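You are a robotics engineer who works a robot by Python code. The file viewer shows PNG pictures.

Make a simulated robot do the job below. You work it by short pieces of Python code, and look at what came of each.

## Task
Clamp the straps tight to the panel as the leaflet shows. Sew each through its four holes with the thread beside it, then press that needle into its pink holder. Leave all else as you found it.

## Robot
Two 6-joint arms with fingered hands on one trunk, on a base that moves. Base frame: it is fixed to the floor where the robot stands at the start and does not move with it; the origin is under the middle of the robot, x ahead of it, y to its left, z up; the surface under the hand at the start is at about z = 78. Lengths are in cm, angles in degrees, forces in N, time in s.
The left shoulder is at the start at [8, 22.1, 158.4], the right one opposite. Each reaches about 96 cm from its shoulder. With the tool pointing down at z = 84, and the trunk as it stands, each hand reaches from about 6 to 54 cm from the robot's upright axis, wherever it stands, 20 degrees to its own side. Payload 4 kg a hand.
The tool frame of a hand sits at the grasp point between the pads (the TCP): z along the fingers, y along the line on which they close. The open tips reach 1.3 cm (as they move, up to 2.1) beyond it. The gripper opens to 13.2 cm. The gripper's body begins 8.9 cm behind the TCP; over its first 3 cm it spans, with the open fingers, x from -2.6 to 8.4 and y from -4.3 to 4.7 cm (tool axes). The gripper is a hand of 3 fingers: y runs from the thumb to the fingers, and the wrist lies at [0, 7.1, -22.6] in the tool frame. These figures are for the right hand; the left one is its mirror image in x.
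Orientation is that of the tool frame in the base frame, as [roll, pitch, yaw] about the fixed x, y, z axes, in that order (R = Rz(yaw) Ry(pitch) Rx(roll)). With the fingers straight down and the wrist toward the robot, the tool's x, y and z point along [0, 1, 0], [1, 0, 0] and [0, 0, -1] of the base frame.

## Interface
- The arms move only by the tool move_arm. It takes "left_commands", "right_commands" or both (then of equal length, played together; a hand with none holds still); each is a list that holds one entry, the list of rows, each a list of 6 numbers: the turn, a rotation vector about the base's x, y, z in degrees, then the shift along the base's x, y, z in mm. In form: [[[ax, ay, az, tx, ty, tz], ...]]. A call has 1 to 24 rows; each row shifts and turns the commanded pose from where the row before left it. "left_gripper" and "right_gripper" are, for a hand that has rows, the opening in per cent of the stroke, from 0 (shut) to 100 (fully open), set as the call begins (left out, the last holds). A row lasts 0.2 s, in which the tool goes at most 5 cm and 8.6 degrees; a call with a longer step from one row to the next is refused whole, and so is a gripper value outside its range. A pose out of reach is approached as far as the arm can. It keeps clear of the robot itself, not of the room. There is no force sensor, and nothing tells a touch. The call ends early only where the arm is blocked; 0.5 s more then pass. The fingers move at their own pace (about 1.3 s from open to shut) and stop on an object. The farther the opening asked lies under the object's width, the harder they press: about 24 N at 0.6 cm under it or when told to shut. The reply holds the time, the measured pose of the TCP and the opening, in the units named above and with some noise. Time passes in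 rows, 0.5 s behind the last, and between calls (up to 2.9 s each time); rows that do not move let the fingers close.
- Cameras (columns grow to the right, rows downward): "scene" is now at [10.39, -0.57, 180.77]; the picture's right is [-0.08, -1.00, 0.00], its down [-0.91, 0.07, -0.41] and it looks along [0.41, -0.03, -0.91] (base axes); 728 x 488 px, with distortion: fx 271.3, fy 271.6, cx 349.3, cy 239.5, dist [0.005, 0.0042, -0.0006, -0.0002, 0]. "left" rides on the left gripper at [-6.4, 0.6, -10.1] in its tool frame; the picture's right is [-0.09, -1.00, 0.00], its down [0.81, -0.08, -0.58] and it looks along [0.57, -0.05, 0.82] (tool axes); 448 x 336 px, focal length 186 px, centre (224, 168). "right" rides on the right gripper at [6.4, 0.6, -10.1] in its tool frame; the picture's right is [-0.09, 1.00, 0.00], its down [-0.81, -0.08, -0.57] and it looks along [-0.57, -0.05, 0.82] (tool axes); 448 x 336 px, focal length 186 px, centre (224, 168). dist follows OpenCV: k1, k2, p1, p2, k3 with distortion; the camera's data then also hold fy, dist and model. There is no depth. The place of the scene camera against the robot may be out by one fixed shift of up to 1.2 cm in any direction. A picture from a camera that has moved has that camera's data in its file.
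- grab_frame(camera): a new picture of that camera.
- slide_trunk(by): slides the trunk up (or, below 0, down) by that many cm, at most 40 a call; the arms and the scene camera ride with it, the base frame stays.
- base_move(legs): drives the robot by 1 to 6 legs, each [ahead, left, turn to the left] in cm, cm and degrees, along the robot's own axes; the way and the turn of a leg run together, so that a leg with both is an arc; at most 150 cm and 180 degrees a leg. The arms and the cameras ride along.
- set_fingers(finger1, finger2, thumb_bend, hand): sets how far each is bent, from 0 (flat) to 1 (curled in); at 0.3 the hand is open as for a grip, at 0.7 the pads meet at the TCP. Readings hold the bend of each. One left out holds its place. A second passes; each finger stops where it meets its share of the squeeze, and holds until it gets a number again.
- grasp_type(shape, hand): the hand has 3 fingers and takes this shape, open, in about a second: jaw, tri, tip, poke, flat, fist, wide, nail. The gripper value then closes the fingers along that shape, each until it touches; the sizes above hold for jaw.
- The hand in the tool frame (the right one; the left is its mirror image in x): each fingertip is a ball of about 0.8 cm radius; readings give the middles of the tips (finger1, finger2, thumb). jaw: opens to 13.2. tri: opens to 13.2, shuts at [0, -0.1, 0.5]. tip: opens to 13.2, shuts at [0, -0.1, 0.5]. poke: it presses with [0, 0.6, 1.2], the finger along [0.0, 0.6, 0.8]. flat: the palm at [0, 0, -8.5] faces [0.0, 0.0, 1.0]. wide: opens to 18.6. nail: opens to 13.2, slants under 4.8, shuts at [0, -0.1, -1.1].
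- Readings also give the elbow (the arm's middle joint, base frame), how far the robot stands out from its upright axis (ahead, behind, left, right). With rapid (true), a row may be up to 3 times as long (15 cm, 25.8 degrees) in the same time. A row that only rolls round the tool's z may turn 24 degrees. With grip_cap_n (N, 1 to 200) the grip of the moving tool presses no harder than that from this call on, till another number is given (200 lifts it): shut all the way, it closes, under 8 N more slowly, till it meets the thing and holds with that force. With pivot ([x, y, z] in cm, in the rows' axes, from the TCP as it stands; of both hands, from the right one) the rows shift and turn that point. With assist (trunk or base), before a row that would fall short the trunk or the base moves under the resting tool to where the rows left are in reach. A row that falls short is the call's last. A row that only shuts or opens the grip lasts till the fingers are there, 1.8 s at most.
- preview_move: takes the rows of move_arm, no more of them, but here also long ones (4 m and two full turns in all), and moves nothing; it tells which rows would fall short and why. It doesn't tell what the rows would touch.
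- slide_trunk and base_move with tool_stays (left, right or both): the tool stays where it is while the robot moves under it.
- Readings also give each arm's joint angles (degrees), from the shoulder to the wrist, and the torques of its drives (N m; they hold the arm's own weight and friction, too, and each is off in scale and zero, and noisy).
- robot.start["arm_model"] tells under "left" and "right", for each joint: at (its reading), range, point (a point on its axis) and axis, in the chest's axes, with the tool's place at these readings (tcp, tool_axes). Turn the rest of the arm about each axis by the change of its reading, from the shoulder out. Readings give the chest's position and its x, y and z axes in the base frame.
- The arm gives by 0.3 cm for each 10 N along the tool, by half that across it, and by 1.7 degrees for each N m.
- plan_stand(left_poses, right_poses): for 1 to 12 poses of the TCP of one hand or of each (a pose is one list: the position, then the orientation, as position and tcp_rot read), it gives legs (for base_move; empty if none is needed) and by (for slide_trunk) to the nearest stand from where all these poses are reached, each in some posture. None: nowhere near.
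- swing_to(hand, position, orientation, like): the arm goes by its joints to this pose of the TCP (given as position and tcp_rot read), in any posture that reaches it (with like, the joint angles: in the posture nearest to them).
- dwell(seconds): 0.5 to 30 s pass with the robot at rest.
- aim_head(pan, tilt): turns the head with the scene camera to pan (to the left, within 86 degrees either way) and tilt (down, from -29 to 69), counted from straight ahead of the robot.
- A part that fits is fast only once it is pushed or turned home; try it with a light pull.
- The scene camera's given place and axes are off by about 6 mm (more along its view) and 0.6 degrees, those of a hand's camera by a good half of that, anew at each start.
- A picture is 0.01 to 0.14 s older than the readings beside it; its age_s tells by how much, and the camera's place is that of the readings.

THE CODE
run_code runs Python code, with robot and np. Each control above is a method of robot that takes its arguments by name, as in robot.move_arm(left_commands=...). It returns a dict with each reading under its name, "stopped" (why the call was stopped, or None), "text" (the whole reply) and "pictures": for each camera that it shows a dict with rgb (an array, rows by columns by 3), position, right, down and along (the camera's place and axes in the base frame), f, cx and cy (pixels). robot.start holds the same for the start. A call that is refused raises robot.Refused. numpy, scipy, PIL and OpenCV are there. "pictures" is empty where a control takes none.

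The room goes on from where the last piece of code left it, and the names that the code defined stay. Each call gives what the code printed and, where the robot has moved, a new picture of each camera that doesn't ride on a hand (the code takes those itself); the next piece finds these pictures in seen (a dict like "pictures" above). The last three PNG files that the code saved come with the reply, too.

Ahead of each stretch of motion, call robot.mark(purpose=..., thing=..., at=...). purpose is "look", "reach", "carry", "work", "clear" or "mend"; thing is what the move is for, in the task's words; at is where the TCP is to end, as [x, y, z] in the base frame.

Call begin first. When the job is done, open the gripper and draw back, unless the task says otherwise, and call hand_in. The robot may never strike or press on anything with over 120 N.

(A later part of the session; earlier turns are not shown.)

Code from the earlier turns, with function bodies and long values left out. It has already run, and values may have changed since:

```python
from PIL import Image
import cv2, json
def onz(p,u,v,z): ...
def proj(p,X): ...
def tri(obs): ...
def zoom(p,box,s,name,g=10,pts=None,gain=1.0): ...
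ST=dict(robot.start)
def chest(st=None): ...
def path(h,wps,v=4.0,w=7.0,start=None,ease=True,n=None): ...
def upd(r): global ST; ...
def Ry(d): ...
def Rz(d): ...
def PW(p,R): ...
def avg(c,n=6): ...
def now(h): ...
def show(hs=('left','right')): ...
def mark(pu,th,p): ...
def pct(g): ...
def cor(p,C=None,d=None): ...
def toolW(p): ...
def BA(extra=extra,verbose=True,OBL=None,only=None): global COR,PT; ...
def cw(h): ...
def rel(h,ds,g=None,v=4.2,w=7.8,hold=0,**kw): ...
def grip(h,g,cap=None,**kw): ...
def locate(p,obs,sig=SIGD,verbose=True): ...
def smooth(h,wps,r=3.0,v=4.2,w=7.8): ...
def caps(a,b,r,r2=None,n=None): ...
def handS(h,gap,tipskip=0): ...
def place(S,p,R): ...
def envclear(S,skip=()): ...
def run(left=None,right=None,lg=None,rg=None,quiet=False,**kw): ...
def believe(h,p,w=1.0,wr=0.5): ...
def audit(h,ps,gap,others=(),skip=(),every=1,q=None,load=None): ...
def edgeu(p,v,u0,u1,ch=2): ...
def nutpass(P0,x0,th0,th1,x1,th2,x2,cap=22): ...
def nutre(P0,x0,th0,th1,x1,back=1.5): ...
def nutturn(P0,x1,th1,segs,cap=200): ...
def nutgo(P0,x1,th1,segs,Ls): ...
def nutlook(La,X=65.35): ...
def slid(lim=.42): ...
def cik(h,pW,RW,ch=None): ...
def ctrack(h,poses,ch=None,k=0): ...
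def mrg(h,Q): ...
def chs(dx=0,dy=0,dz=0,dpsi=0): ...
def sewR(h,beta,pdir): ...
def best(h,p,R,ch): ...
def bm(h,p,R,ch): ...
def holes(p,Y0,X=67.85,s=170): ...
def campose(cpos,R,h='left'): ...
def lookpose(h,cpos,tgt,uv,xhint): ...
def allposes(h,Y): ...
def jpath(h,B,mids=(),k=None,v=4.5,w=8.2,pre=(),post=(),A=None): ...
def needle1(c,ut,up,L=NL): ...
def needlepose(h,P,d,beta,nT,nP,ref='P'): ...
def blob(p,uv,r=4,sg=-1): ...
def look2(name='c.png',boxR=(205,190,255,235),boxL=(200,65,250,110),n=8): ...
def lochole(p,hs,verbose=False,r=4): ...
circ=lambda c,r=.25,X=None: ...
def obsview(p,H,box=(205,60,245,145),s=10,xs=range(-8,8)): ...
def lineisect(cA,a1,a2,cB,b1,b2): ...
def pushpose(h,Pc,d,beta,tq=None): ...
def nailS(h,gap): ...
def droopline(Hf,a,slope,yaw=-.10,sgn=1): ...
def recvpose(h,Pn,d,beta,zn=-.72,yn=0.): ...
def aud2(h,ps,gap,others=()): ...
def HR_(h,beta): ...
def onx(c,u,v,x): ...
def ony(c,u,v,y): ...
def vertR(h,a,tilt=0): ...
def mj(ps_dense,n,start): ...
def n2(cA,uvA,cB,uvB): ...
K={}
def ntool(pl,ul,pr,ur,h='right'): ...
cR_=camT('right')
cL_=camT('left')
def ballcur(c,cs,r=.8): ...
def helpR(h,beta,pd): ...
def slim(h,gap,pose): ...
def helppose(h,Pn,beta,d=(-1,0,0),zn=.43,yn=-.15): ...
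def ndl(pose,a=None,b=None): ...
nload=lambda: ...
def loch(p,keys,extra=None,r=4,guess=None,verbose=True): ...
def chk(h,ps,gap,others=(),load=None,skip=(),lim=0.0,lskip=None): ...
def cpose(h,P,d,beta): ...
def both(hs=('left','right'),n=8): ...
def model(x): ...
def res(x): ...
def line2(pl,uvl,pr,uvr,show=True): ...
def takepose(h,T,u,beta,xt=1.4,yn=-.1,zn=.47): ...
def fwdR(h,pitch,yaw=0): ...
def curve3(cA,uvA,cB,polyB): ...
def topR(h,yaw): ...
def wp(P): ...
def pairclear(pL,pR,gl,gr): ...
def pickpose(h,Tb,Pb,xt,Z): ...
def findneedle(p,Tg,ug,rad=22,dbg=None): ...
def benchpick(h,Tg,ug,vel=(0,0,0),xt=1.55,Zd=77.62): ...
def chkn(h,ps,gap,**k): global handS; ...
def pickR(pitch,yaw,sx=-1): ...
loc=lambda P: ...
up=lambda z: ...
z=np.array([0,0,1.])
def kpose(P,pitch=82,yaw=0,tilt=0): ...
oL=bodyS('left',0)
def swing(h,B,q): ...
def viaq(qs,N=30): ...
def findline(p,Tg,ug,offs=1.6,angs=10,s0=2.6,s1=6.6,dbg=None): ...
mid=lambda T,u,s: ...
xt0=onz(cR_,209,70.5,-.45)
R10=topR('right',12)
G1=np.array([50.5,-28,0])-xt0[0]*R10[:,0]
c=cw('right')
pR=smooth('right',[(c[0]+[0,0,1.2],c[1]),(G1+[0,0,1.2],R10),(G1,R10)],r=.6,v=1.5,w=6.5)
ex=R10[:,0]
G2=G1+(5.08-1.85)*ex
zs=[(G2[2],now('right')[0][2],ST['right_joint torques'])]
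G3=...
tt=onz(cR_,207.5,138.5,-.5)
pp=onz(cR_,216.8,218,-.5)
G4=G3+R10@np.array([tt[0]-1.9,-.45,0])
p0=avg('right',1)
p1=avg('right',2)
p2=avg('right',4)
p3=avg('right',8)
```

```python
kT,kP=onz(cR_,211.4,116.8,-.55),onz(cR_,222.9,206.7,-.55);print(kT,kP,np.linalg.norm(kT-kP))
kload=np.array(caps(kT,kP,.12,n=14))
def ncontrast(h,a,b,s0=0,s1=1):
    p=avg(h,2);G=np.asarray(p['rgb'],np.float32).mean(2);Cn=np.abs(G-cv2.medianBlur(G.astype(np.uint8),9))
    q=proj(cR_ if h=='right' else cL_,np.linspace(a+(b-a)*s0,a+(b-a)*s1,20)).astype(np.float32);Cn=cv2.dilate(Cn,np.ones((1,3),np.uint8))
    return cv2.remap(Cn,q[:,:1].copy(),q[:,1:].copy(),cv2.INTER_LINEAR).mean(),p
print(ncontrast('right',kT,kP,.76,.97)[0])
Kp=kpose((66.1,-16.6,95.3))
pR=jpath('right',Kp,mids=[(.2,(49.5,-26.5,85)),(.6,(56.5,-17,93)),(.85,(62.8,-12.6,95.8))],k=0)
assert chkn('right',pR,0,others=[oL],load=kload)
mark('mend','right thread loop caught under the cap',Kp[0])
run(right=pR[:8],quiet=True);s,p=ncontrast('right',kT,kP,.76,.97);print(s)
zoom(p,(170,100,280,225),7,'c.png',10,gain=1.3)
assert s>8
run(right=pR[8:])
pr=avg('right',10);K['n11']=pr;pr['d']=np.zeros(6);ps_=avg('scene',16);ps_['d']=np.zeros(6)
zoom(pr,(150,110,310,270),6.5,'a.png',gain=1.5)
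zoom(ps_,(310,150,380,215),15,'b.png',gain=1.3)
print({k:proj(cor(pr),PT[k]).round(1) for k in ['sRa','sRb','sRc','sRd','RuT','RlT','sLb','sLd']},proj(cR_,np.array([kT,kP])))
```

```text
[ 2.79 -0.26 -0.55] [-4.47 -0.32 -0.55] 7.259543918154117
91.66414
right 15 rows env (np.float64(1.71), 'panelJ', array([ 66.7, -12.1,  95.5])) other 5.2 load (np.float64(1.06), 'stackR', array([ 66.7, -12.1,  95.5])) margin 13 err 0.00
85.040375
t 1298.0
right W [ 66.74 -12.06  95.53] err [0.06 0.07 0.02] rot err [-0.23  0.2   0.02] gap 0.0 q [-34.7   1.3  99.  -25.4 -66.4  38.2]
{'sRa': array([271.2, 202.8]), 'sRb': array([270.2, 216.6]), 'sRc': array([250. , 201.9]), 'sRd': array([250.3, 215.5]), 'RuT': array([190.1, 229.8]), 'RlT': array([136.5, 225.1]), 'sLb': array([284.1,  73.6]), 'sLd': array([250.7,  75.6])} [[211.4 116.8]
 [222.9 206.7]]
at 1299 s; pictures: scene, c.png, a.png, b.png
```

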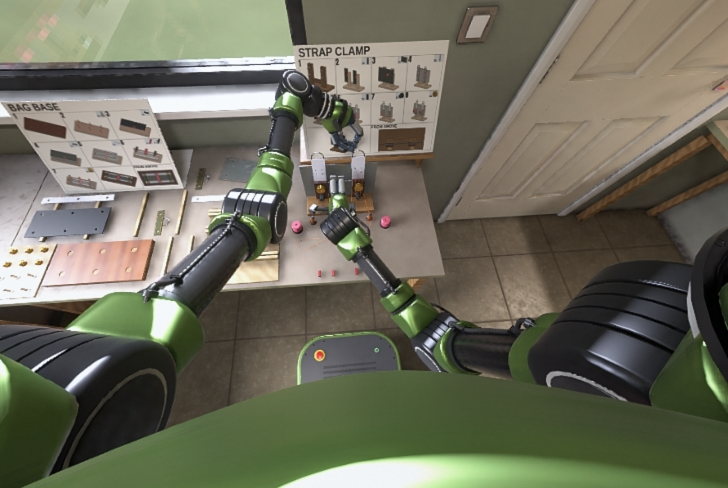

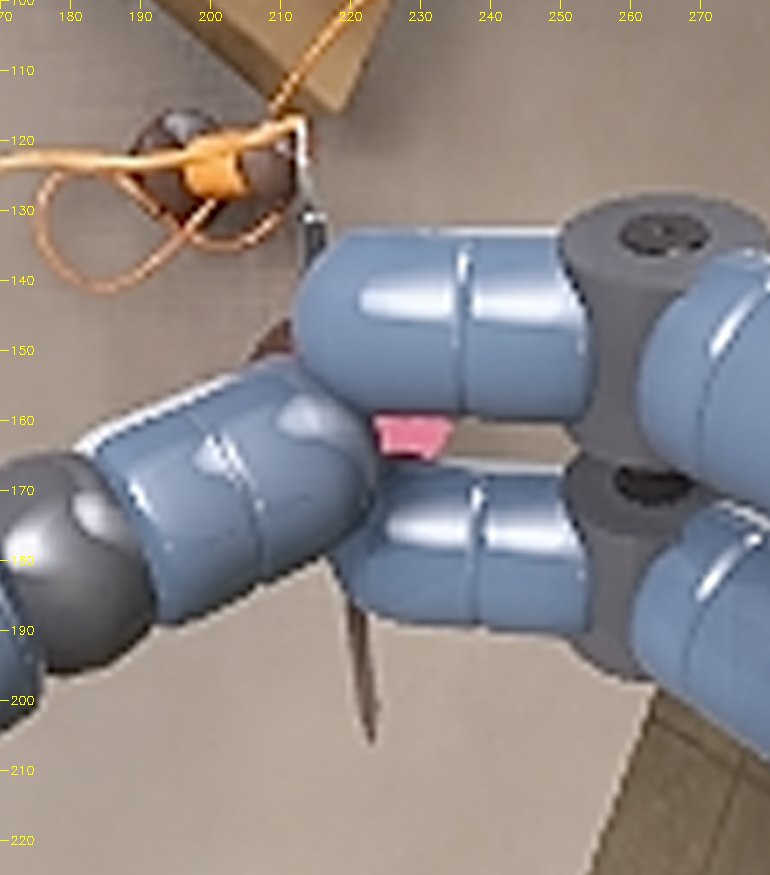

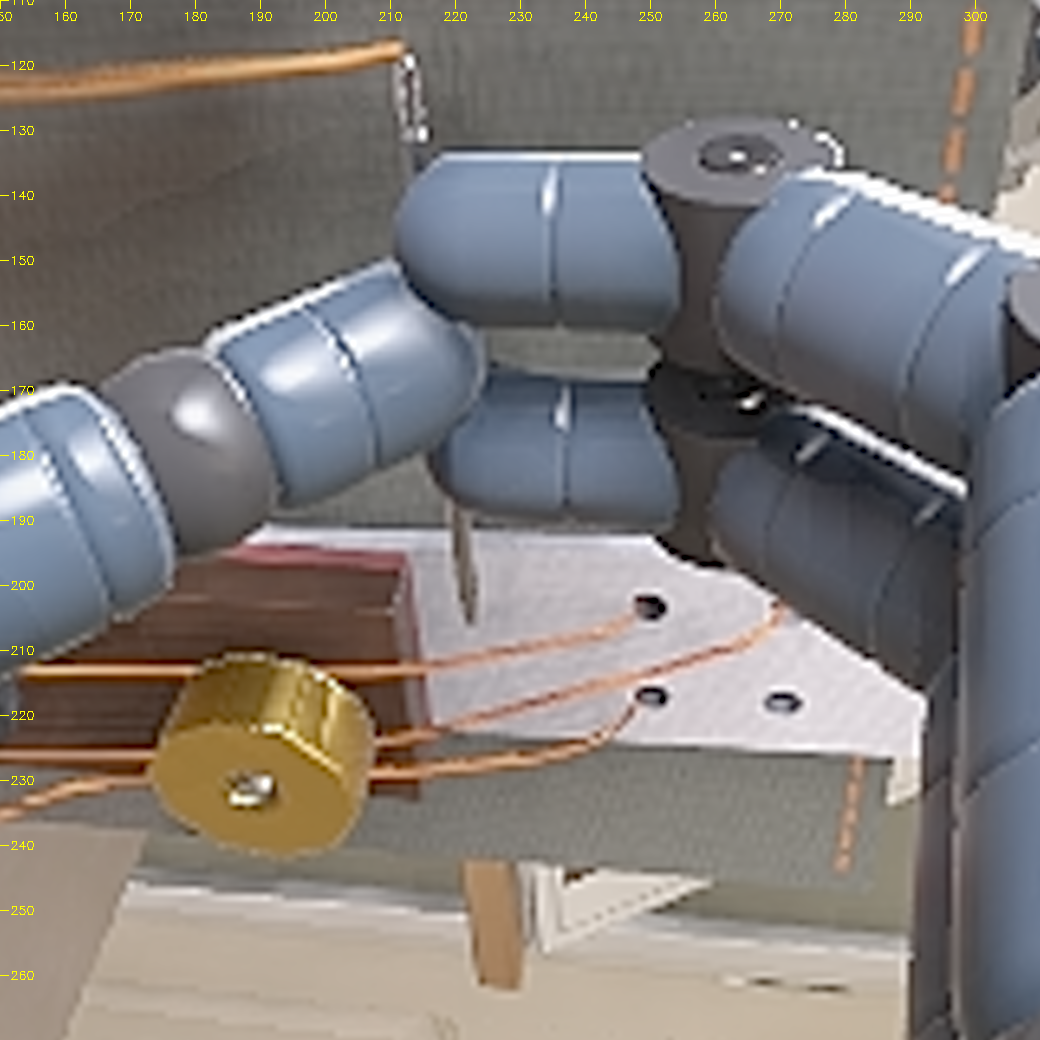

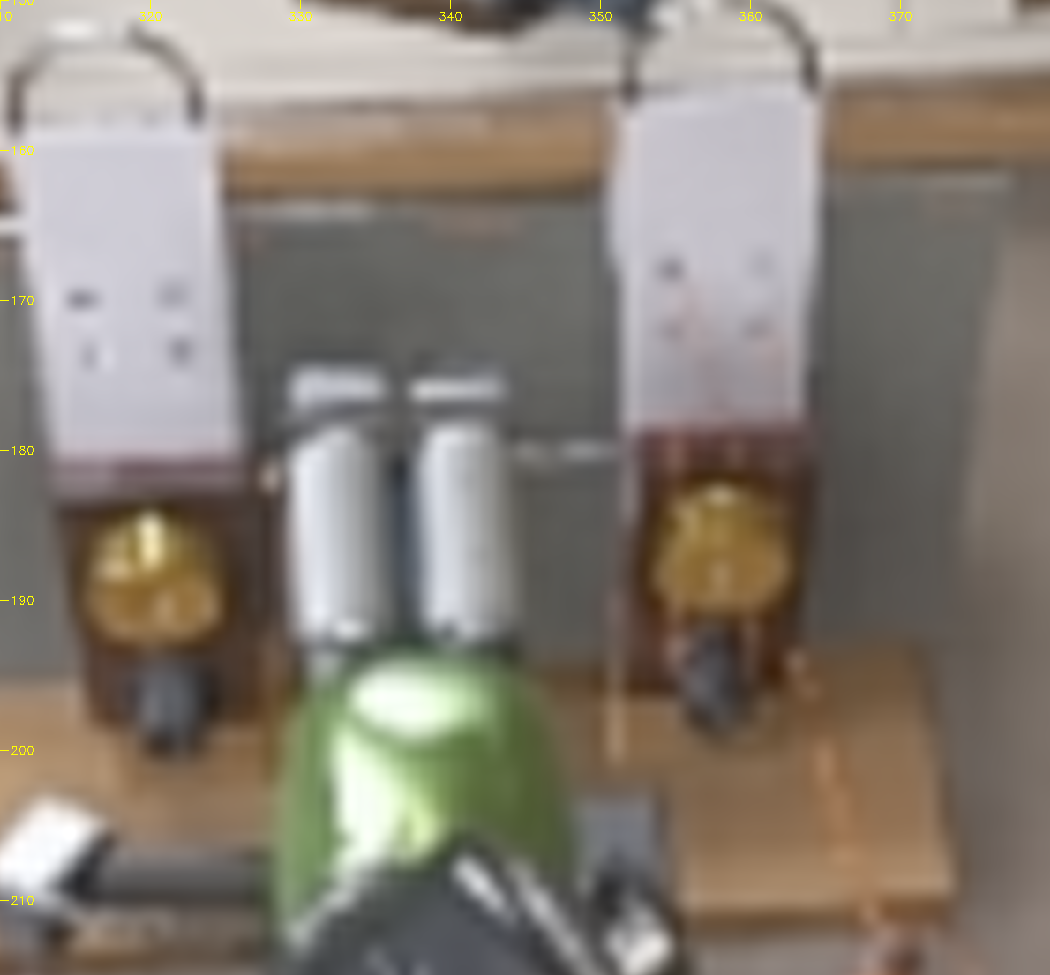

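```python
loch(pr,['sRb','sRc','sRd'],extra={'RuT':(188.6,231.2)},r=3,guess=[(270.4,218),(250,203.2),(250.3,217.2)])
locate(ps_,{'sRa':(354.6,167.9),'sRb':(360.6,167.6),'sRc':(354.6,171.9),'sRd':(360.4,171.7)})
c=cor(pr);cs=cor(ps_);t,R=toolW(pr);print(t,cw('right')[0],t+R@kP,t+R@kT)
for uv in [(245,207),(235,209.8),(225,211.8),(215,213),(205,213.2),(170,213.2)]: print(uv,ony(c,*uv,-17.68).round(2))
for uv in [(240,217.5),(225,221),(215,223.3)]: print('a',uv,[ony(c,*uv,y).round(2) for y in (-18.5,-19)])
print(tri([(c,222.5,206.3),(cs,351.5,180.1)]),proj(cs,np.array([t+R@(kP+[x,0,0]) for x in (0,1,2)])))
print(onx(c,213,195,67.88),onx(c,222,192,67.88))
```

```text
locate [ 0.14  0.    0.01 -0.02  0.03  0.06] res px [-0.3  0.  -0.2 -0.2 -0.1 -0.   0.8  0. ]
locate [ 0.01 -0.01  0.   -0.03 -0.05 -0.02] res px [ 0.   0.1  0.   0.  -0.   0.   0.1 -0.2]
[ 66.88 -12.05  95.54] [ 66.68 -12.13  95.51] [ 66.3  -16.52  95.35] [66.29 -9.26 95.32]
(245, 207) [ 67.46 -17.68  96.99]
(235, 209.8) [ 67.08 -17.68  96.17]
(225, 211.8) [ 66.8  -17.68  95.35]
(215, 213) [ 66.61 -17.68  94.53]
(205, 213.2) [ 66.52 -17.68  93.68]
(170, 213.2) [ 66.27 -17.68  90.63]
a (240, 217.5) [array([ 66.98, -18.5 ,  96.57]), array([ 67.39, -19.  ,  96.52])]
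a (225, 221) [array([ 66.5 , -18.5 ,  95.33]), array([ 66.89, -19.  ,  95.23])]
a (215, 223.3) [array([ 66.19, -18.5 ,  94.52]), array([ 66.57, -19.  ,  94.39])]
(array([ 66.46, -16.62,  95.3 ]), [[0.2, -0.3], [0.0, 0.1]]) [[351.27 180.48]
 [348.03 180.69]
 [344.79 180.9 ]]
[ 67.88 -16.85  94.2 ] [ 67.88 -16.44  95.03]
at 1299 s; pictures: none, as the robot has not moved
```

```python
believe('right',pr)
kP=kP+[0,0,.08];kT=kT+[0,0,.03];kload=np.array(caps(kT,kP,.12,n=14))
W1=[kpose((67.35,-16.8,95.1)),kpose((67.35,-18.45,95.1))]
pR=smooth('right',W1,r=.4,v=.5)
assert chkn('right',pR,0,others=[oL],load=kload)
mark('mend','right thread loop caught under the cap',W1[1][0])
run(right=pR)
p1=avg('right',6)
W2=[kpose((66.5,-18.55,95.1),yaw=-3),kpose((65.9,-19.5,95.1),yaw=-8)]
pR=smooth('right',W2,r=.4,v=.5)
assert chkn('right',pR,0,others=[oL],load=kload)
run(right=pR)
p2=avg('right',6)
Image.fromarray(np.vstack([zoom(p,(150,160,290,235),9,None,gain=1.5) for p in (p1,p2)])).save('a.png')
```

```text
right 7 rows env (np.float64(0.5), 'panelJ', array([ 67.9, -12.9,  95.3])) other 6.7 load (np.float64(0.38), 'strapR', array([ 67.9, -12.9,  95.3])) margin 49 err 0.01
t 1300.5
right W [ 67.65 -13.96  95.27] err [-0.24  0.03 -0.04] rot err [-0.08 -0.15 -0.12] gap 0.0 q [-31.8   1.   98.8 -24.3 -64.6  36.2]
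right 5 rows env (np.float64(0.59), 'panelJ', array([ 67.8, -14. ,  95.3])) other 6.8 load (np.float64(0.5), 'strapR', array([ 67.8, -14. ,  95.3])) margin 46 err 0.01
t 1302.2
right W [ 66.99 -15.08  95.26] err [-0.06  0.07 -0.05] rot err [-0.04 -0.06  0.23] gap 0.0 q [-34.3   1.7  98.1 -29.7 -69.3  45.9]
at 1302 s; pictures: scene, a.png
```

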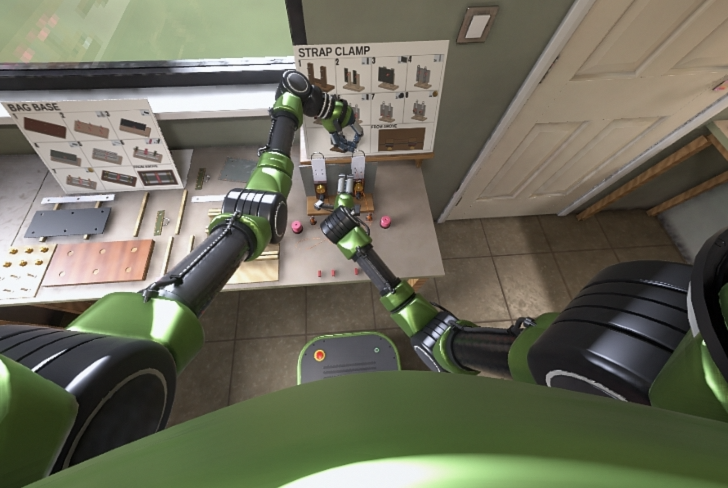

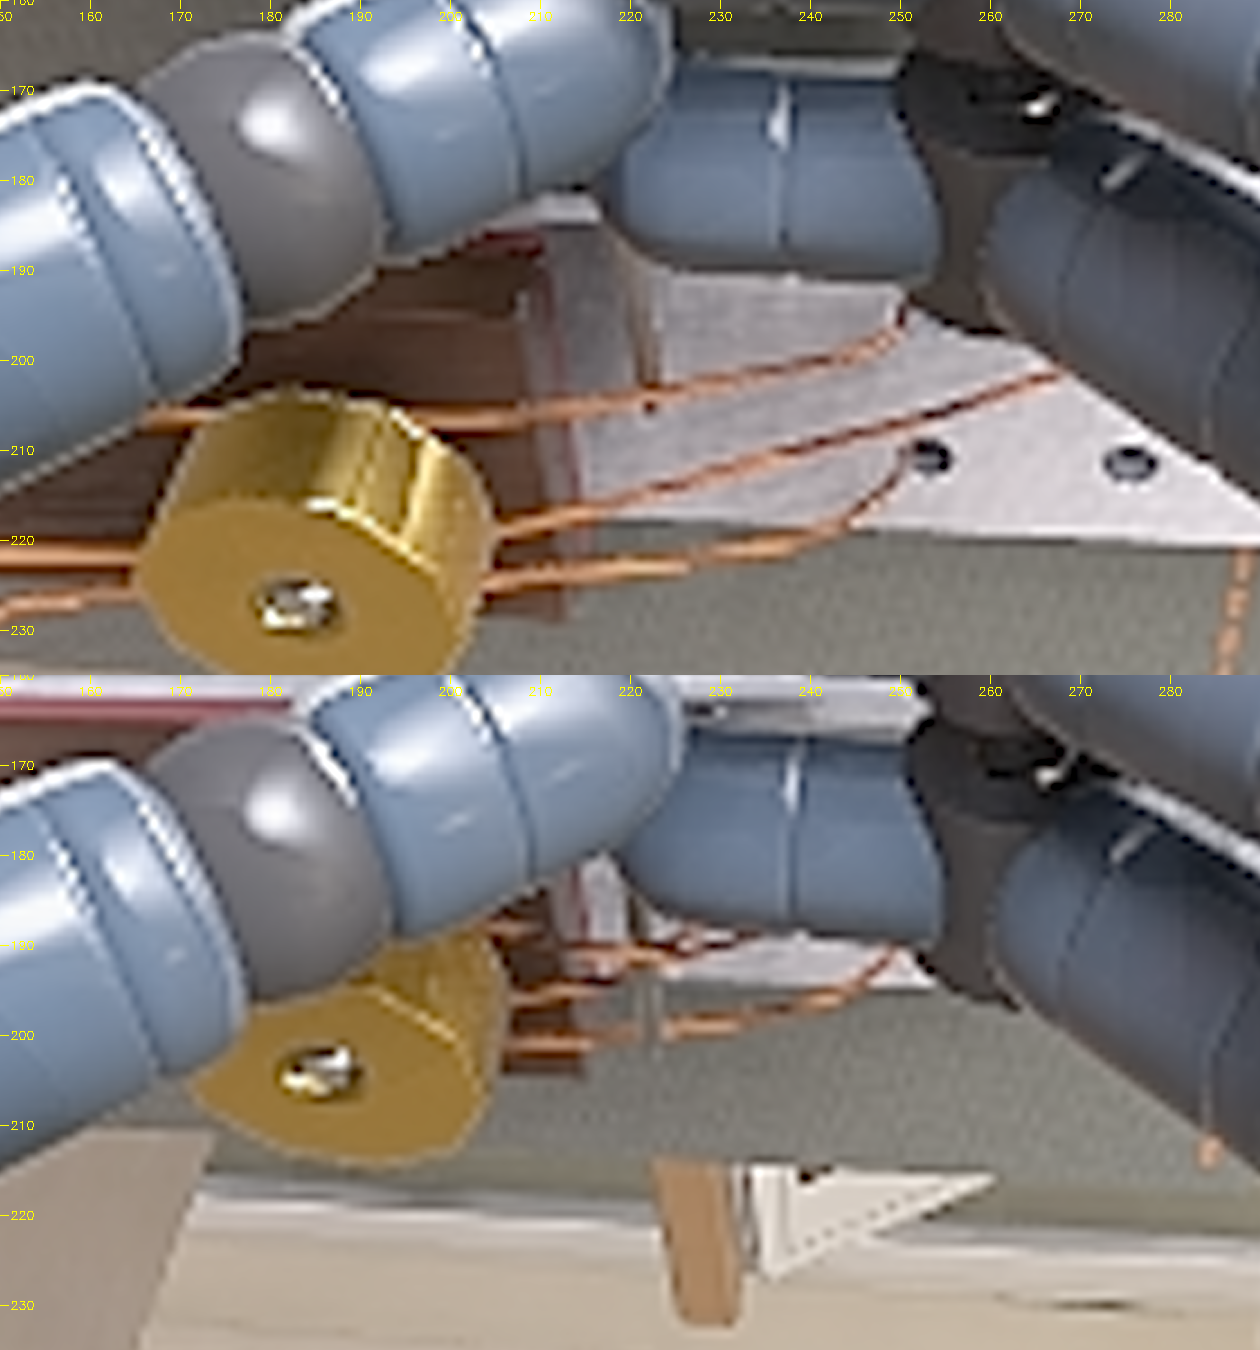

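```python
def hpose(H,yaw,pitch=80,tilt=0):
    d=Rz(yaw)@np.array([0,-1.,0]);return kpose(np.array(H)+2.0*d,pitch=pitch,yaw=yaw,tilt=tilt)
W3=[hpose((64.0,-17.4,94.2),-14),hpose((62.6,-17.6,91.0),-18),hpose((61.3,-17.9,88.6),-20)]
pR=smooth('right',W3,r=1,v=.8)
assert chkn('right',pR,0,others=[oL],load=kload)
mark('mend','lift right thread loop off the cap',W3[-1][0])
run(right=pR)
pl,pr=both();K['n12']=pr;ps_=avg('scene',12)
zoom(pr,(130,110,350,290),6,'a.png',gain=1.5)
zoom(ps_,(320,150,390,230),12,'b.png',gain=1.3)
zoom(pl,(150,70,290,260),4.5,'c.png',gain=1.6)
```

```text
right 12 rows env (np.float64(1.18), 'stackR', array([ 66.9, -15.1,  95.2])) other 7.6 load (np.float64(0.61), 'nutR', array([ 65.7, -15.1,  94.6])) margin 41 err 0.01
t 1305.1
right W [ 62.52 -15.63  88.68] err [-0.14  0.14 -0.12] rot err [-0.36 -0.07  0.31] gap 0.0 q [-41.1   1.8  88.1 -37.1 -72.6  67.5]
at 1306 s; pictures: scene, a.png, b.png, c.png
```

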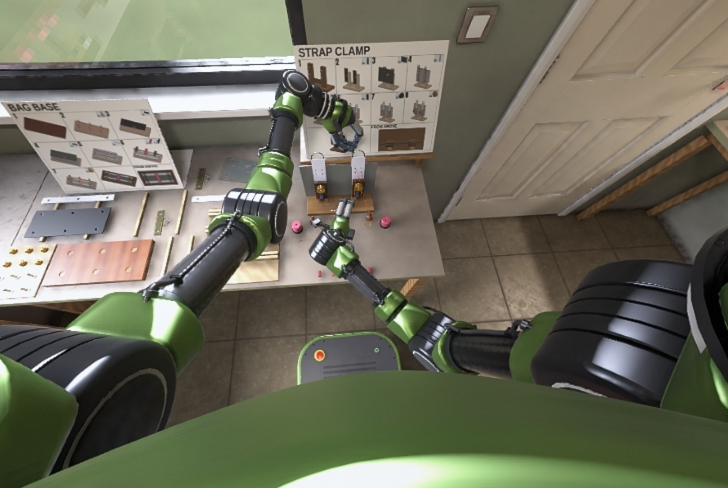

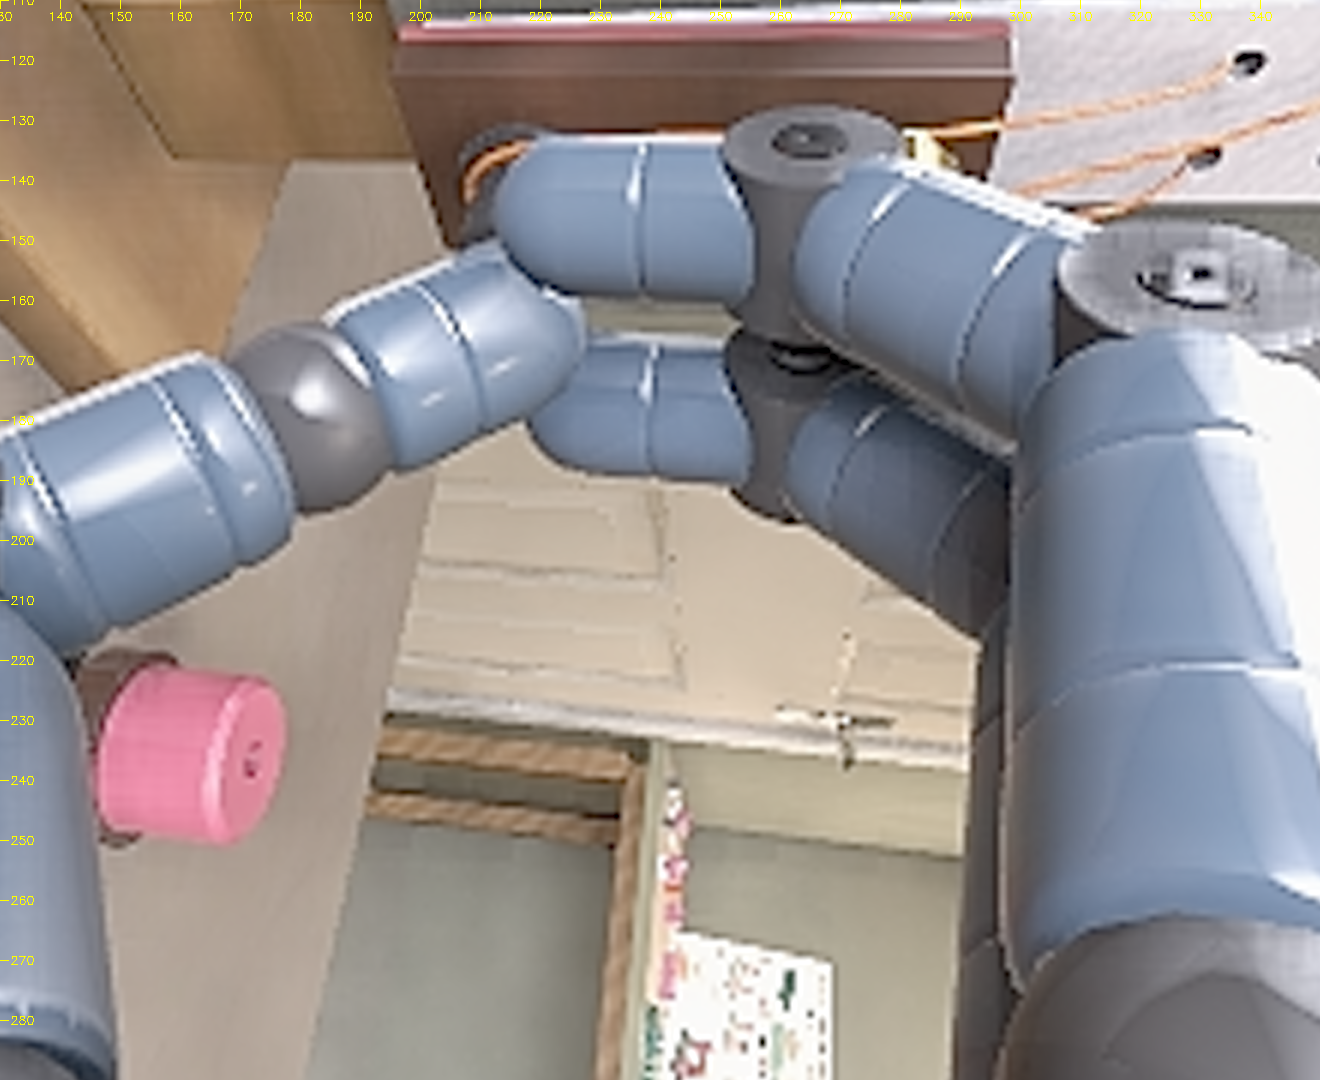

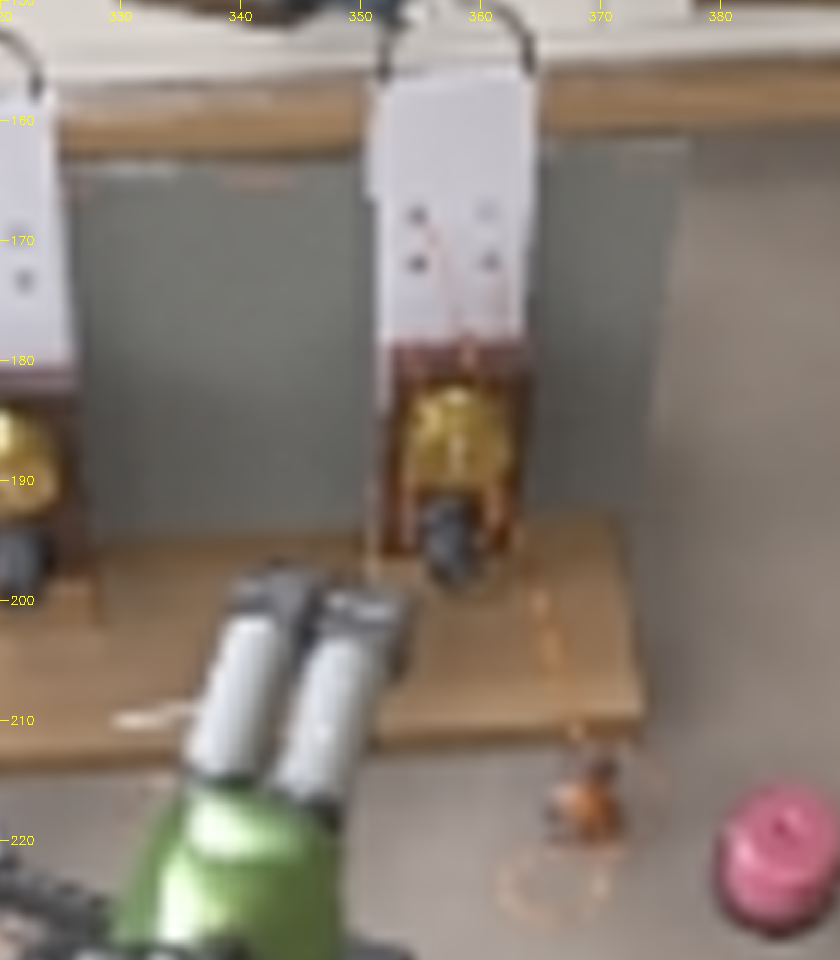

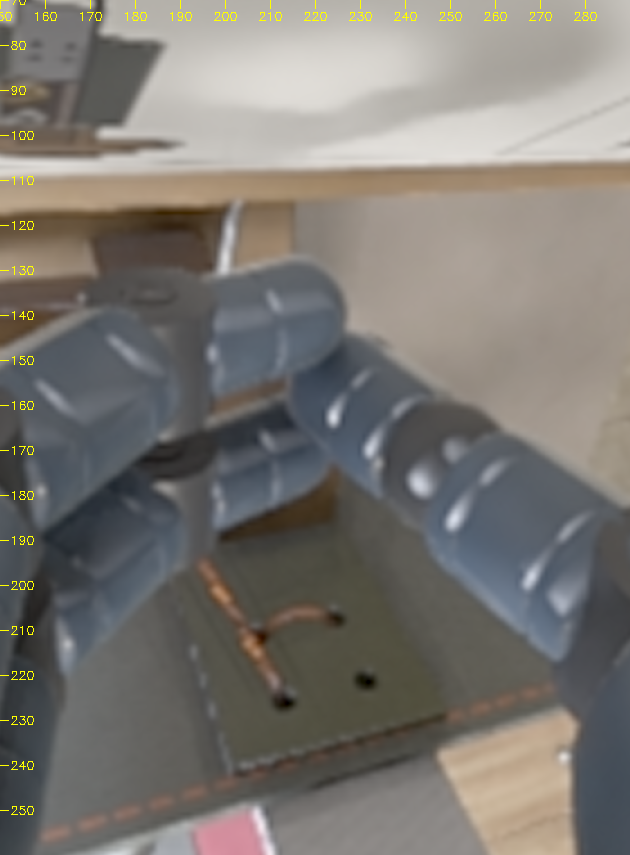

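```python
pl,pr=both(n=12);K['n13']=(pl,pr);ps_=avg('scene',24);ps_['d']=np.zeros(6);pr['d']=np.zeros(6);pl['d']=np.zeros(6)
Image.fromarray(np.asarray(pr['rgb']).astype(np.uint8)).resize((1344,1008),Image.BICUBIC).save('a.png')
zoom(ps_,(290,160,390,260),10,'b.png',gain=1.3)
Image.fromarray(np.asarray(pl['rgb']).astype(np.uint8)).resize((1344,1008),Image.BICUBIC).save('c.png')
```

```text
at 1310 s; pictures: a.png, b.png, c.png
```

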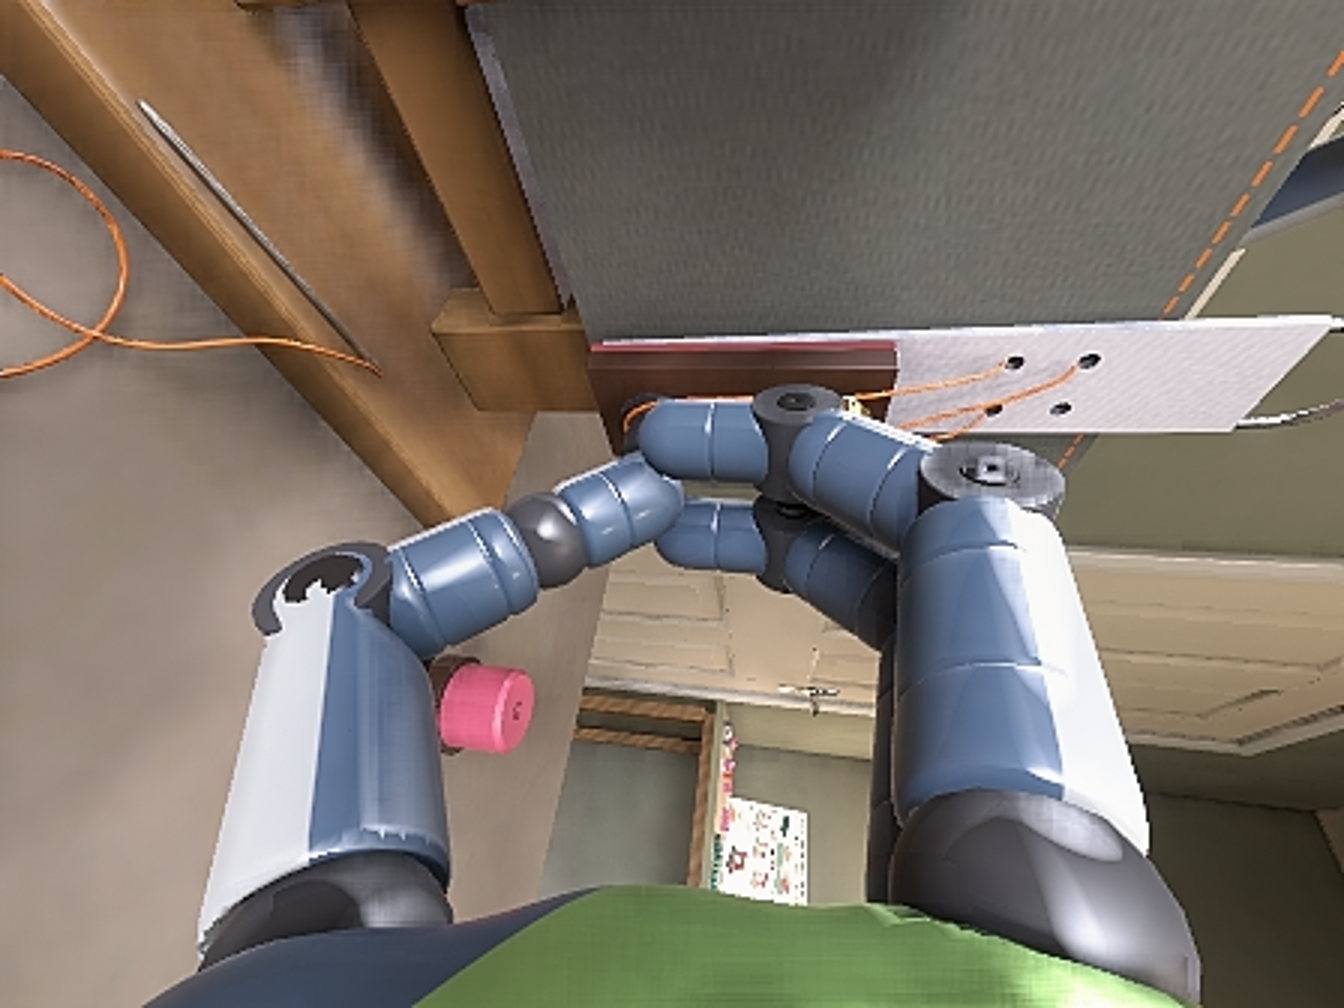

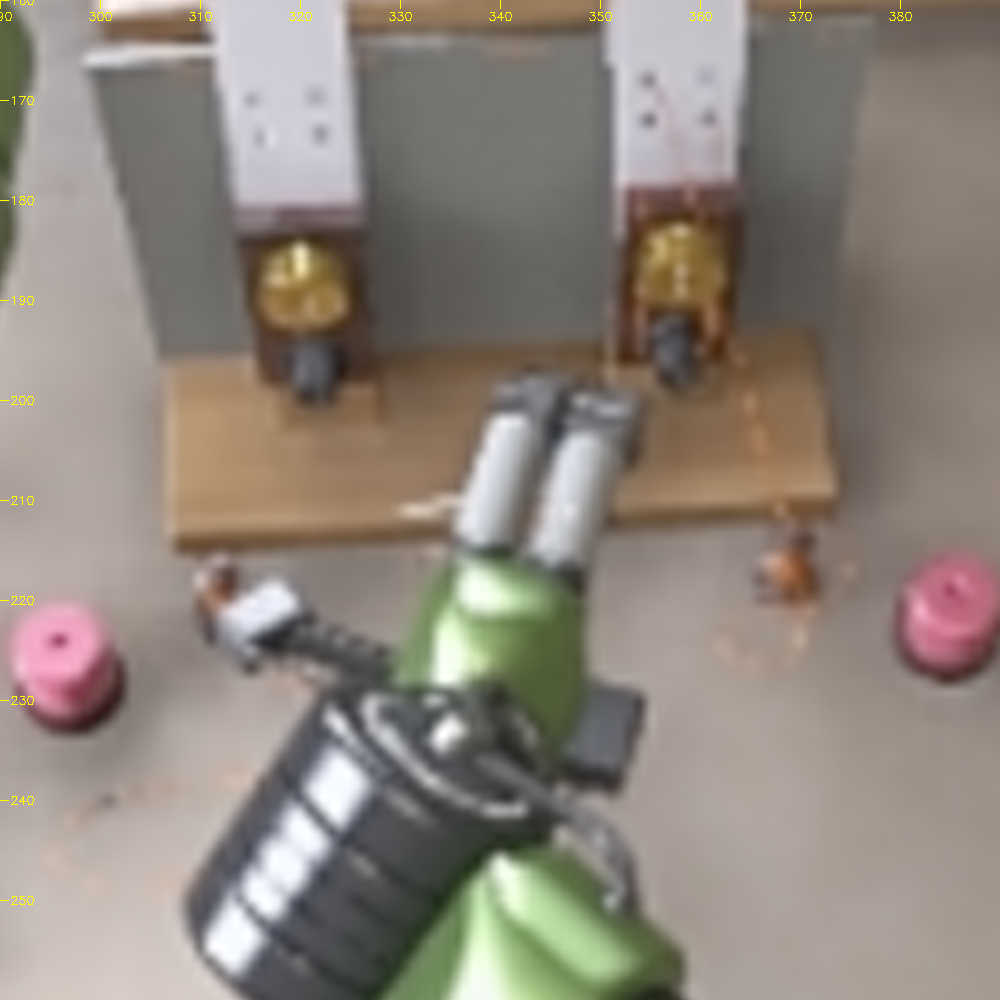

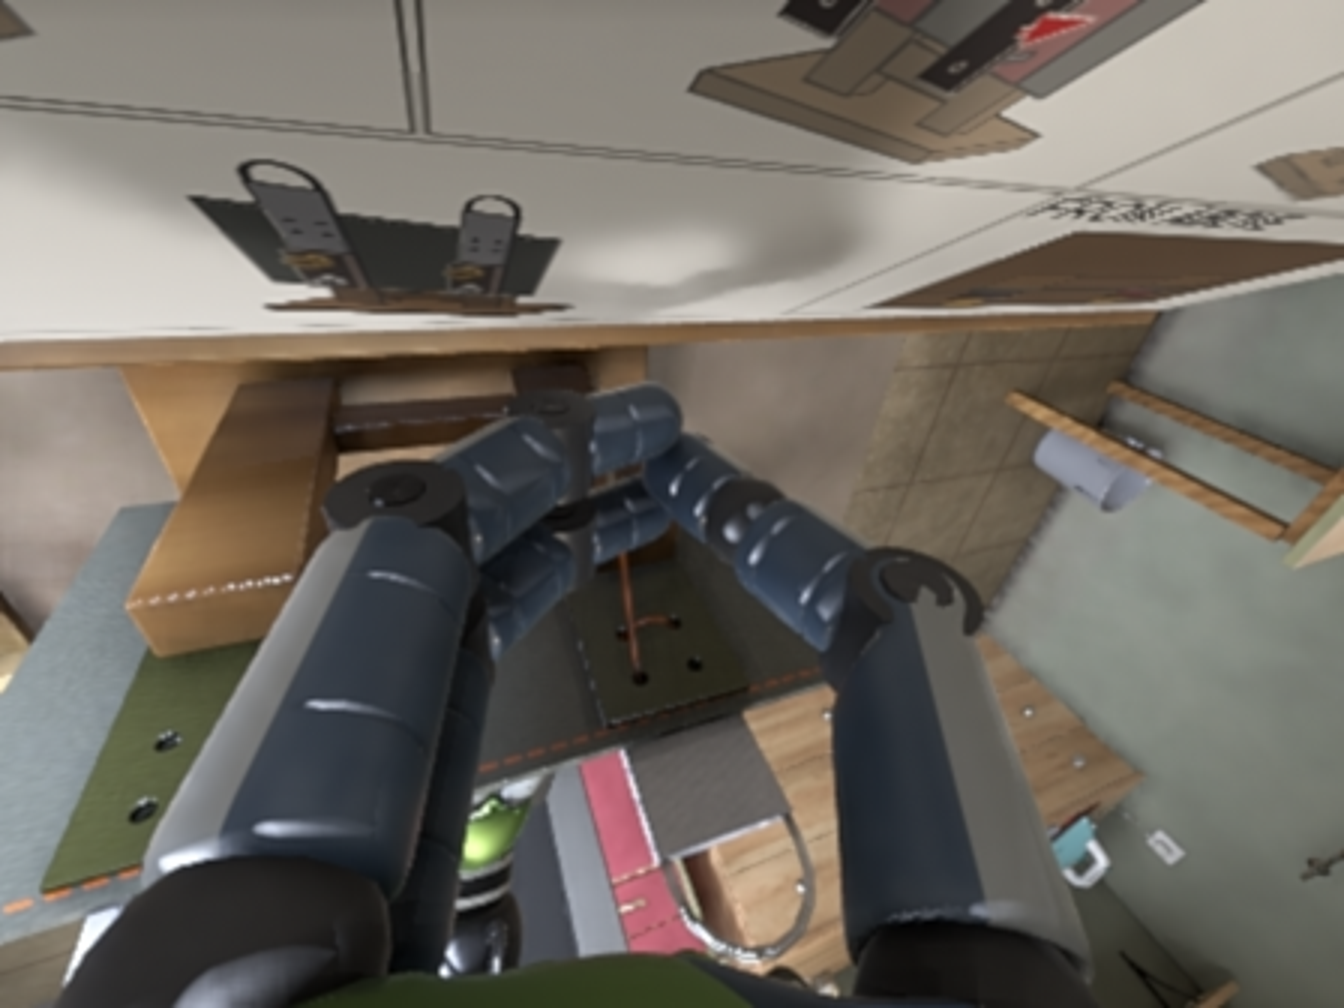

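```python
RLp=Ry(5)@HR_('left',0);Lh=(np.array([71.6,-17.5,98.0]),RLp)
pL=path('left',[PW(*Lh)],v=2,w=5)
Rv=(np.array([61.8,-20.8,96.8]),fwdR('right',75,22))
pR=jpath('right',Rv,mids=[(.5,(60.5,-18,93))],k=0)
print(chk('left',pL,2.4),chk('right',pR,2.4));print(pairclear(pL,pR,2.4,2.4));audit('right',pR,2.4,every=3)
print(envclear(place(handS('right',13.2),*cw('right'))))
for B in ((70.95,-17.6,95.7),(73.3,-17.7,99.6),(70.85,-17.7,99.6)): print(B,best('left',B,RLp,chest()),envclear(place(handS('left',0),np.array(B),RLp)),envclear(place(handS('left',2.4),np.array(B),RLp)))
```

```text
left 6 rows env (np.float64(1.06), 'stripR', array([ 71.6, -17.5,  98. ])) other 9.0 load (9, '') margin 25 err 0.00
right 14 rows env (np.float64(1.47), 'nutR', array([ 62.5, -15.8,  89. ])) other 9.0 load (9, '') margin 28 err 0.00
True True
[10.5, 8.5, 7.1, 6.8, 7.2, 7.4, 7.5, 7.5, 7.5, 7.5, 7.3, 7.2, 7.0, 6.9]
[ 62.4 -15.9  89.1] [-40.   2.  90. -32. -75.  65.]  env 1.5 nutR [] 
[ 61.1 -16.9  91.2] [-30.  -0. 105.  -6. -85.  55.]  env 1.6 nutR [] 
[ 60.5 -18.1  93.1] [-17.  -3. 113.  20. -86.  49.]  env 2.1 nutR [] 
[ 60.8 -19.3  94.9] [ -5.  -7. 113.  45. -79.  40.]  env 2.7 nutR [] 
[ 61.6 -20.6  96.5] [  2. -11. 107.  71. -68.  24.]  env 3.1 nutR [] 
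[ 61.8 -20.8  96.8] [  3. -11. 106.  75. -67.  20.]  env 3.1 nutR [] 
(np.float64(1.7150350717351188), 'nutR')
(70.95, -17.6, 95.7) [-19, 45, 53, 39, -88, 112] m26 | [-19, 45, 53, -141, 88, -68] m23 (np.float64(0.028914102803083708), 'postR') (np.float64(0.028914102803083708), 'postR')
(73.3, -17.7, 99.6) [-19, 51, 49, 39, -89, 113] m25 | [-19, 51, 49, -141, 89, -67] m23 (np.float64(2.5127316057710205), 'stripR') (np.float64(2.5900723726602415), 'stripR')
(70.85, -17.7, 99.6) [-19, 45, 59, 39, -93, 116] m22 | [-19, 45, 59, -141, 93, -64] m22 (np.float64(0.06273160577101744), 'stripR') (np.float64(0.3237018392777671), 'stripR')
at 1310 s; pictures: none, as the robot has not moved
```

```python
import inspect
show()
```

```text
left W [ 76.34 -17.35  99.7 ] err [ 0.    0.13 -0.  ] rot err [ 0.23 -0.2  -0.09] gap 0.0 q [-11.6  46.4  50.8  60.5 -83.8 101. ]
right W [ 62.5  -15.62  88.68] err [-0.16  0.15 -0.11] rot err [-0.34 -0.05  0.32] gap 0.0 q [-41.1   1.8  88.1 -37.1 -72.6  67.5]
at 1313 s; pictures: none, as the robot has not moved
```

```python
pl,pr=both();ps=avg('scene',8)
zoom(pl,(0,0,448,336),2.2,'a.png',g=20,gain=1.3);zoom(pr,(0,0,448,336),2.2,'b.png',g=20,gain=1.3);zoom(ps,(200,60,520,300),3.2,'c.png',g=20,gain=1.2)
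```

```text
at 1316 s; pictures: a.png, b.png, c.png
```

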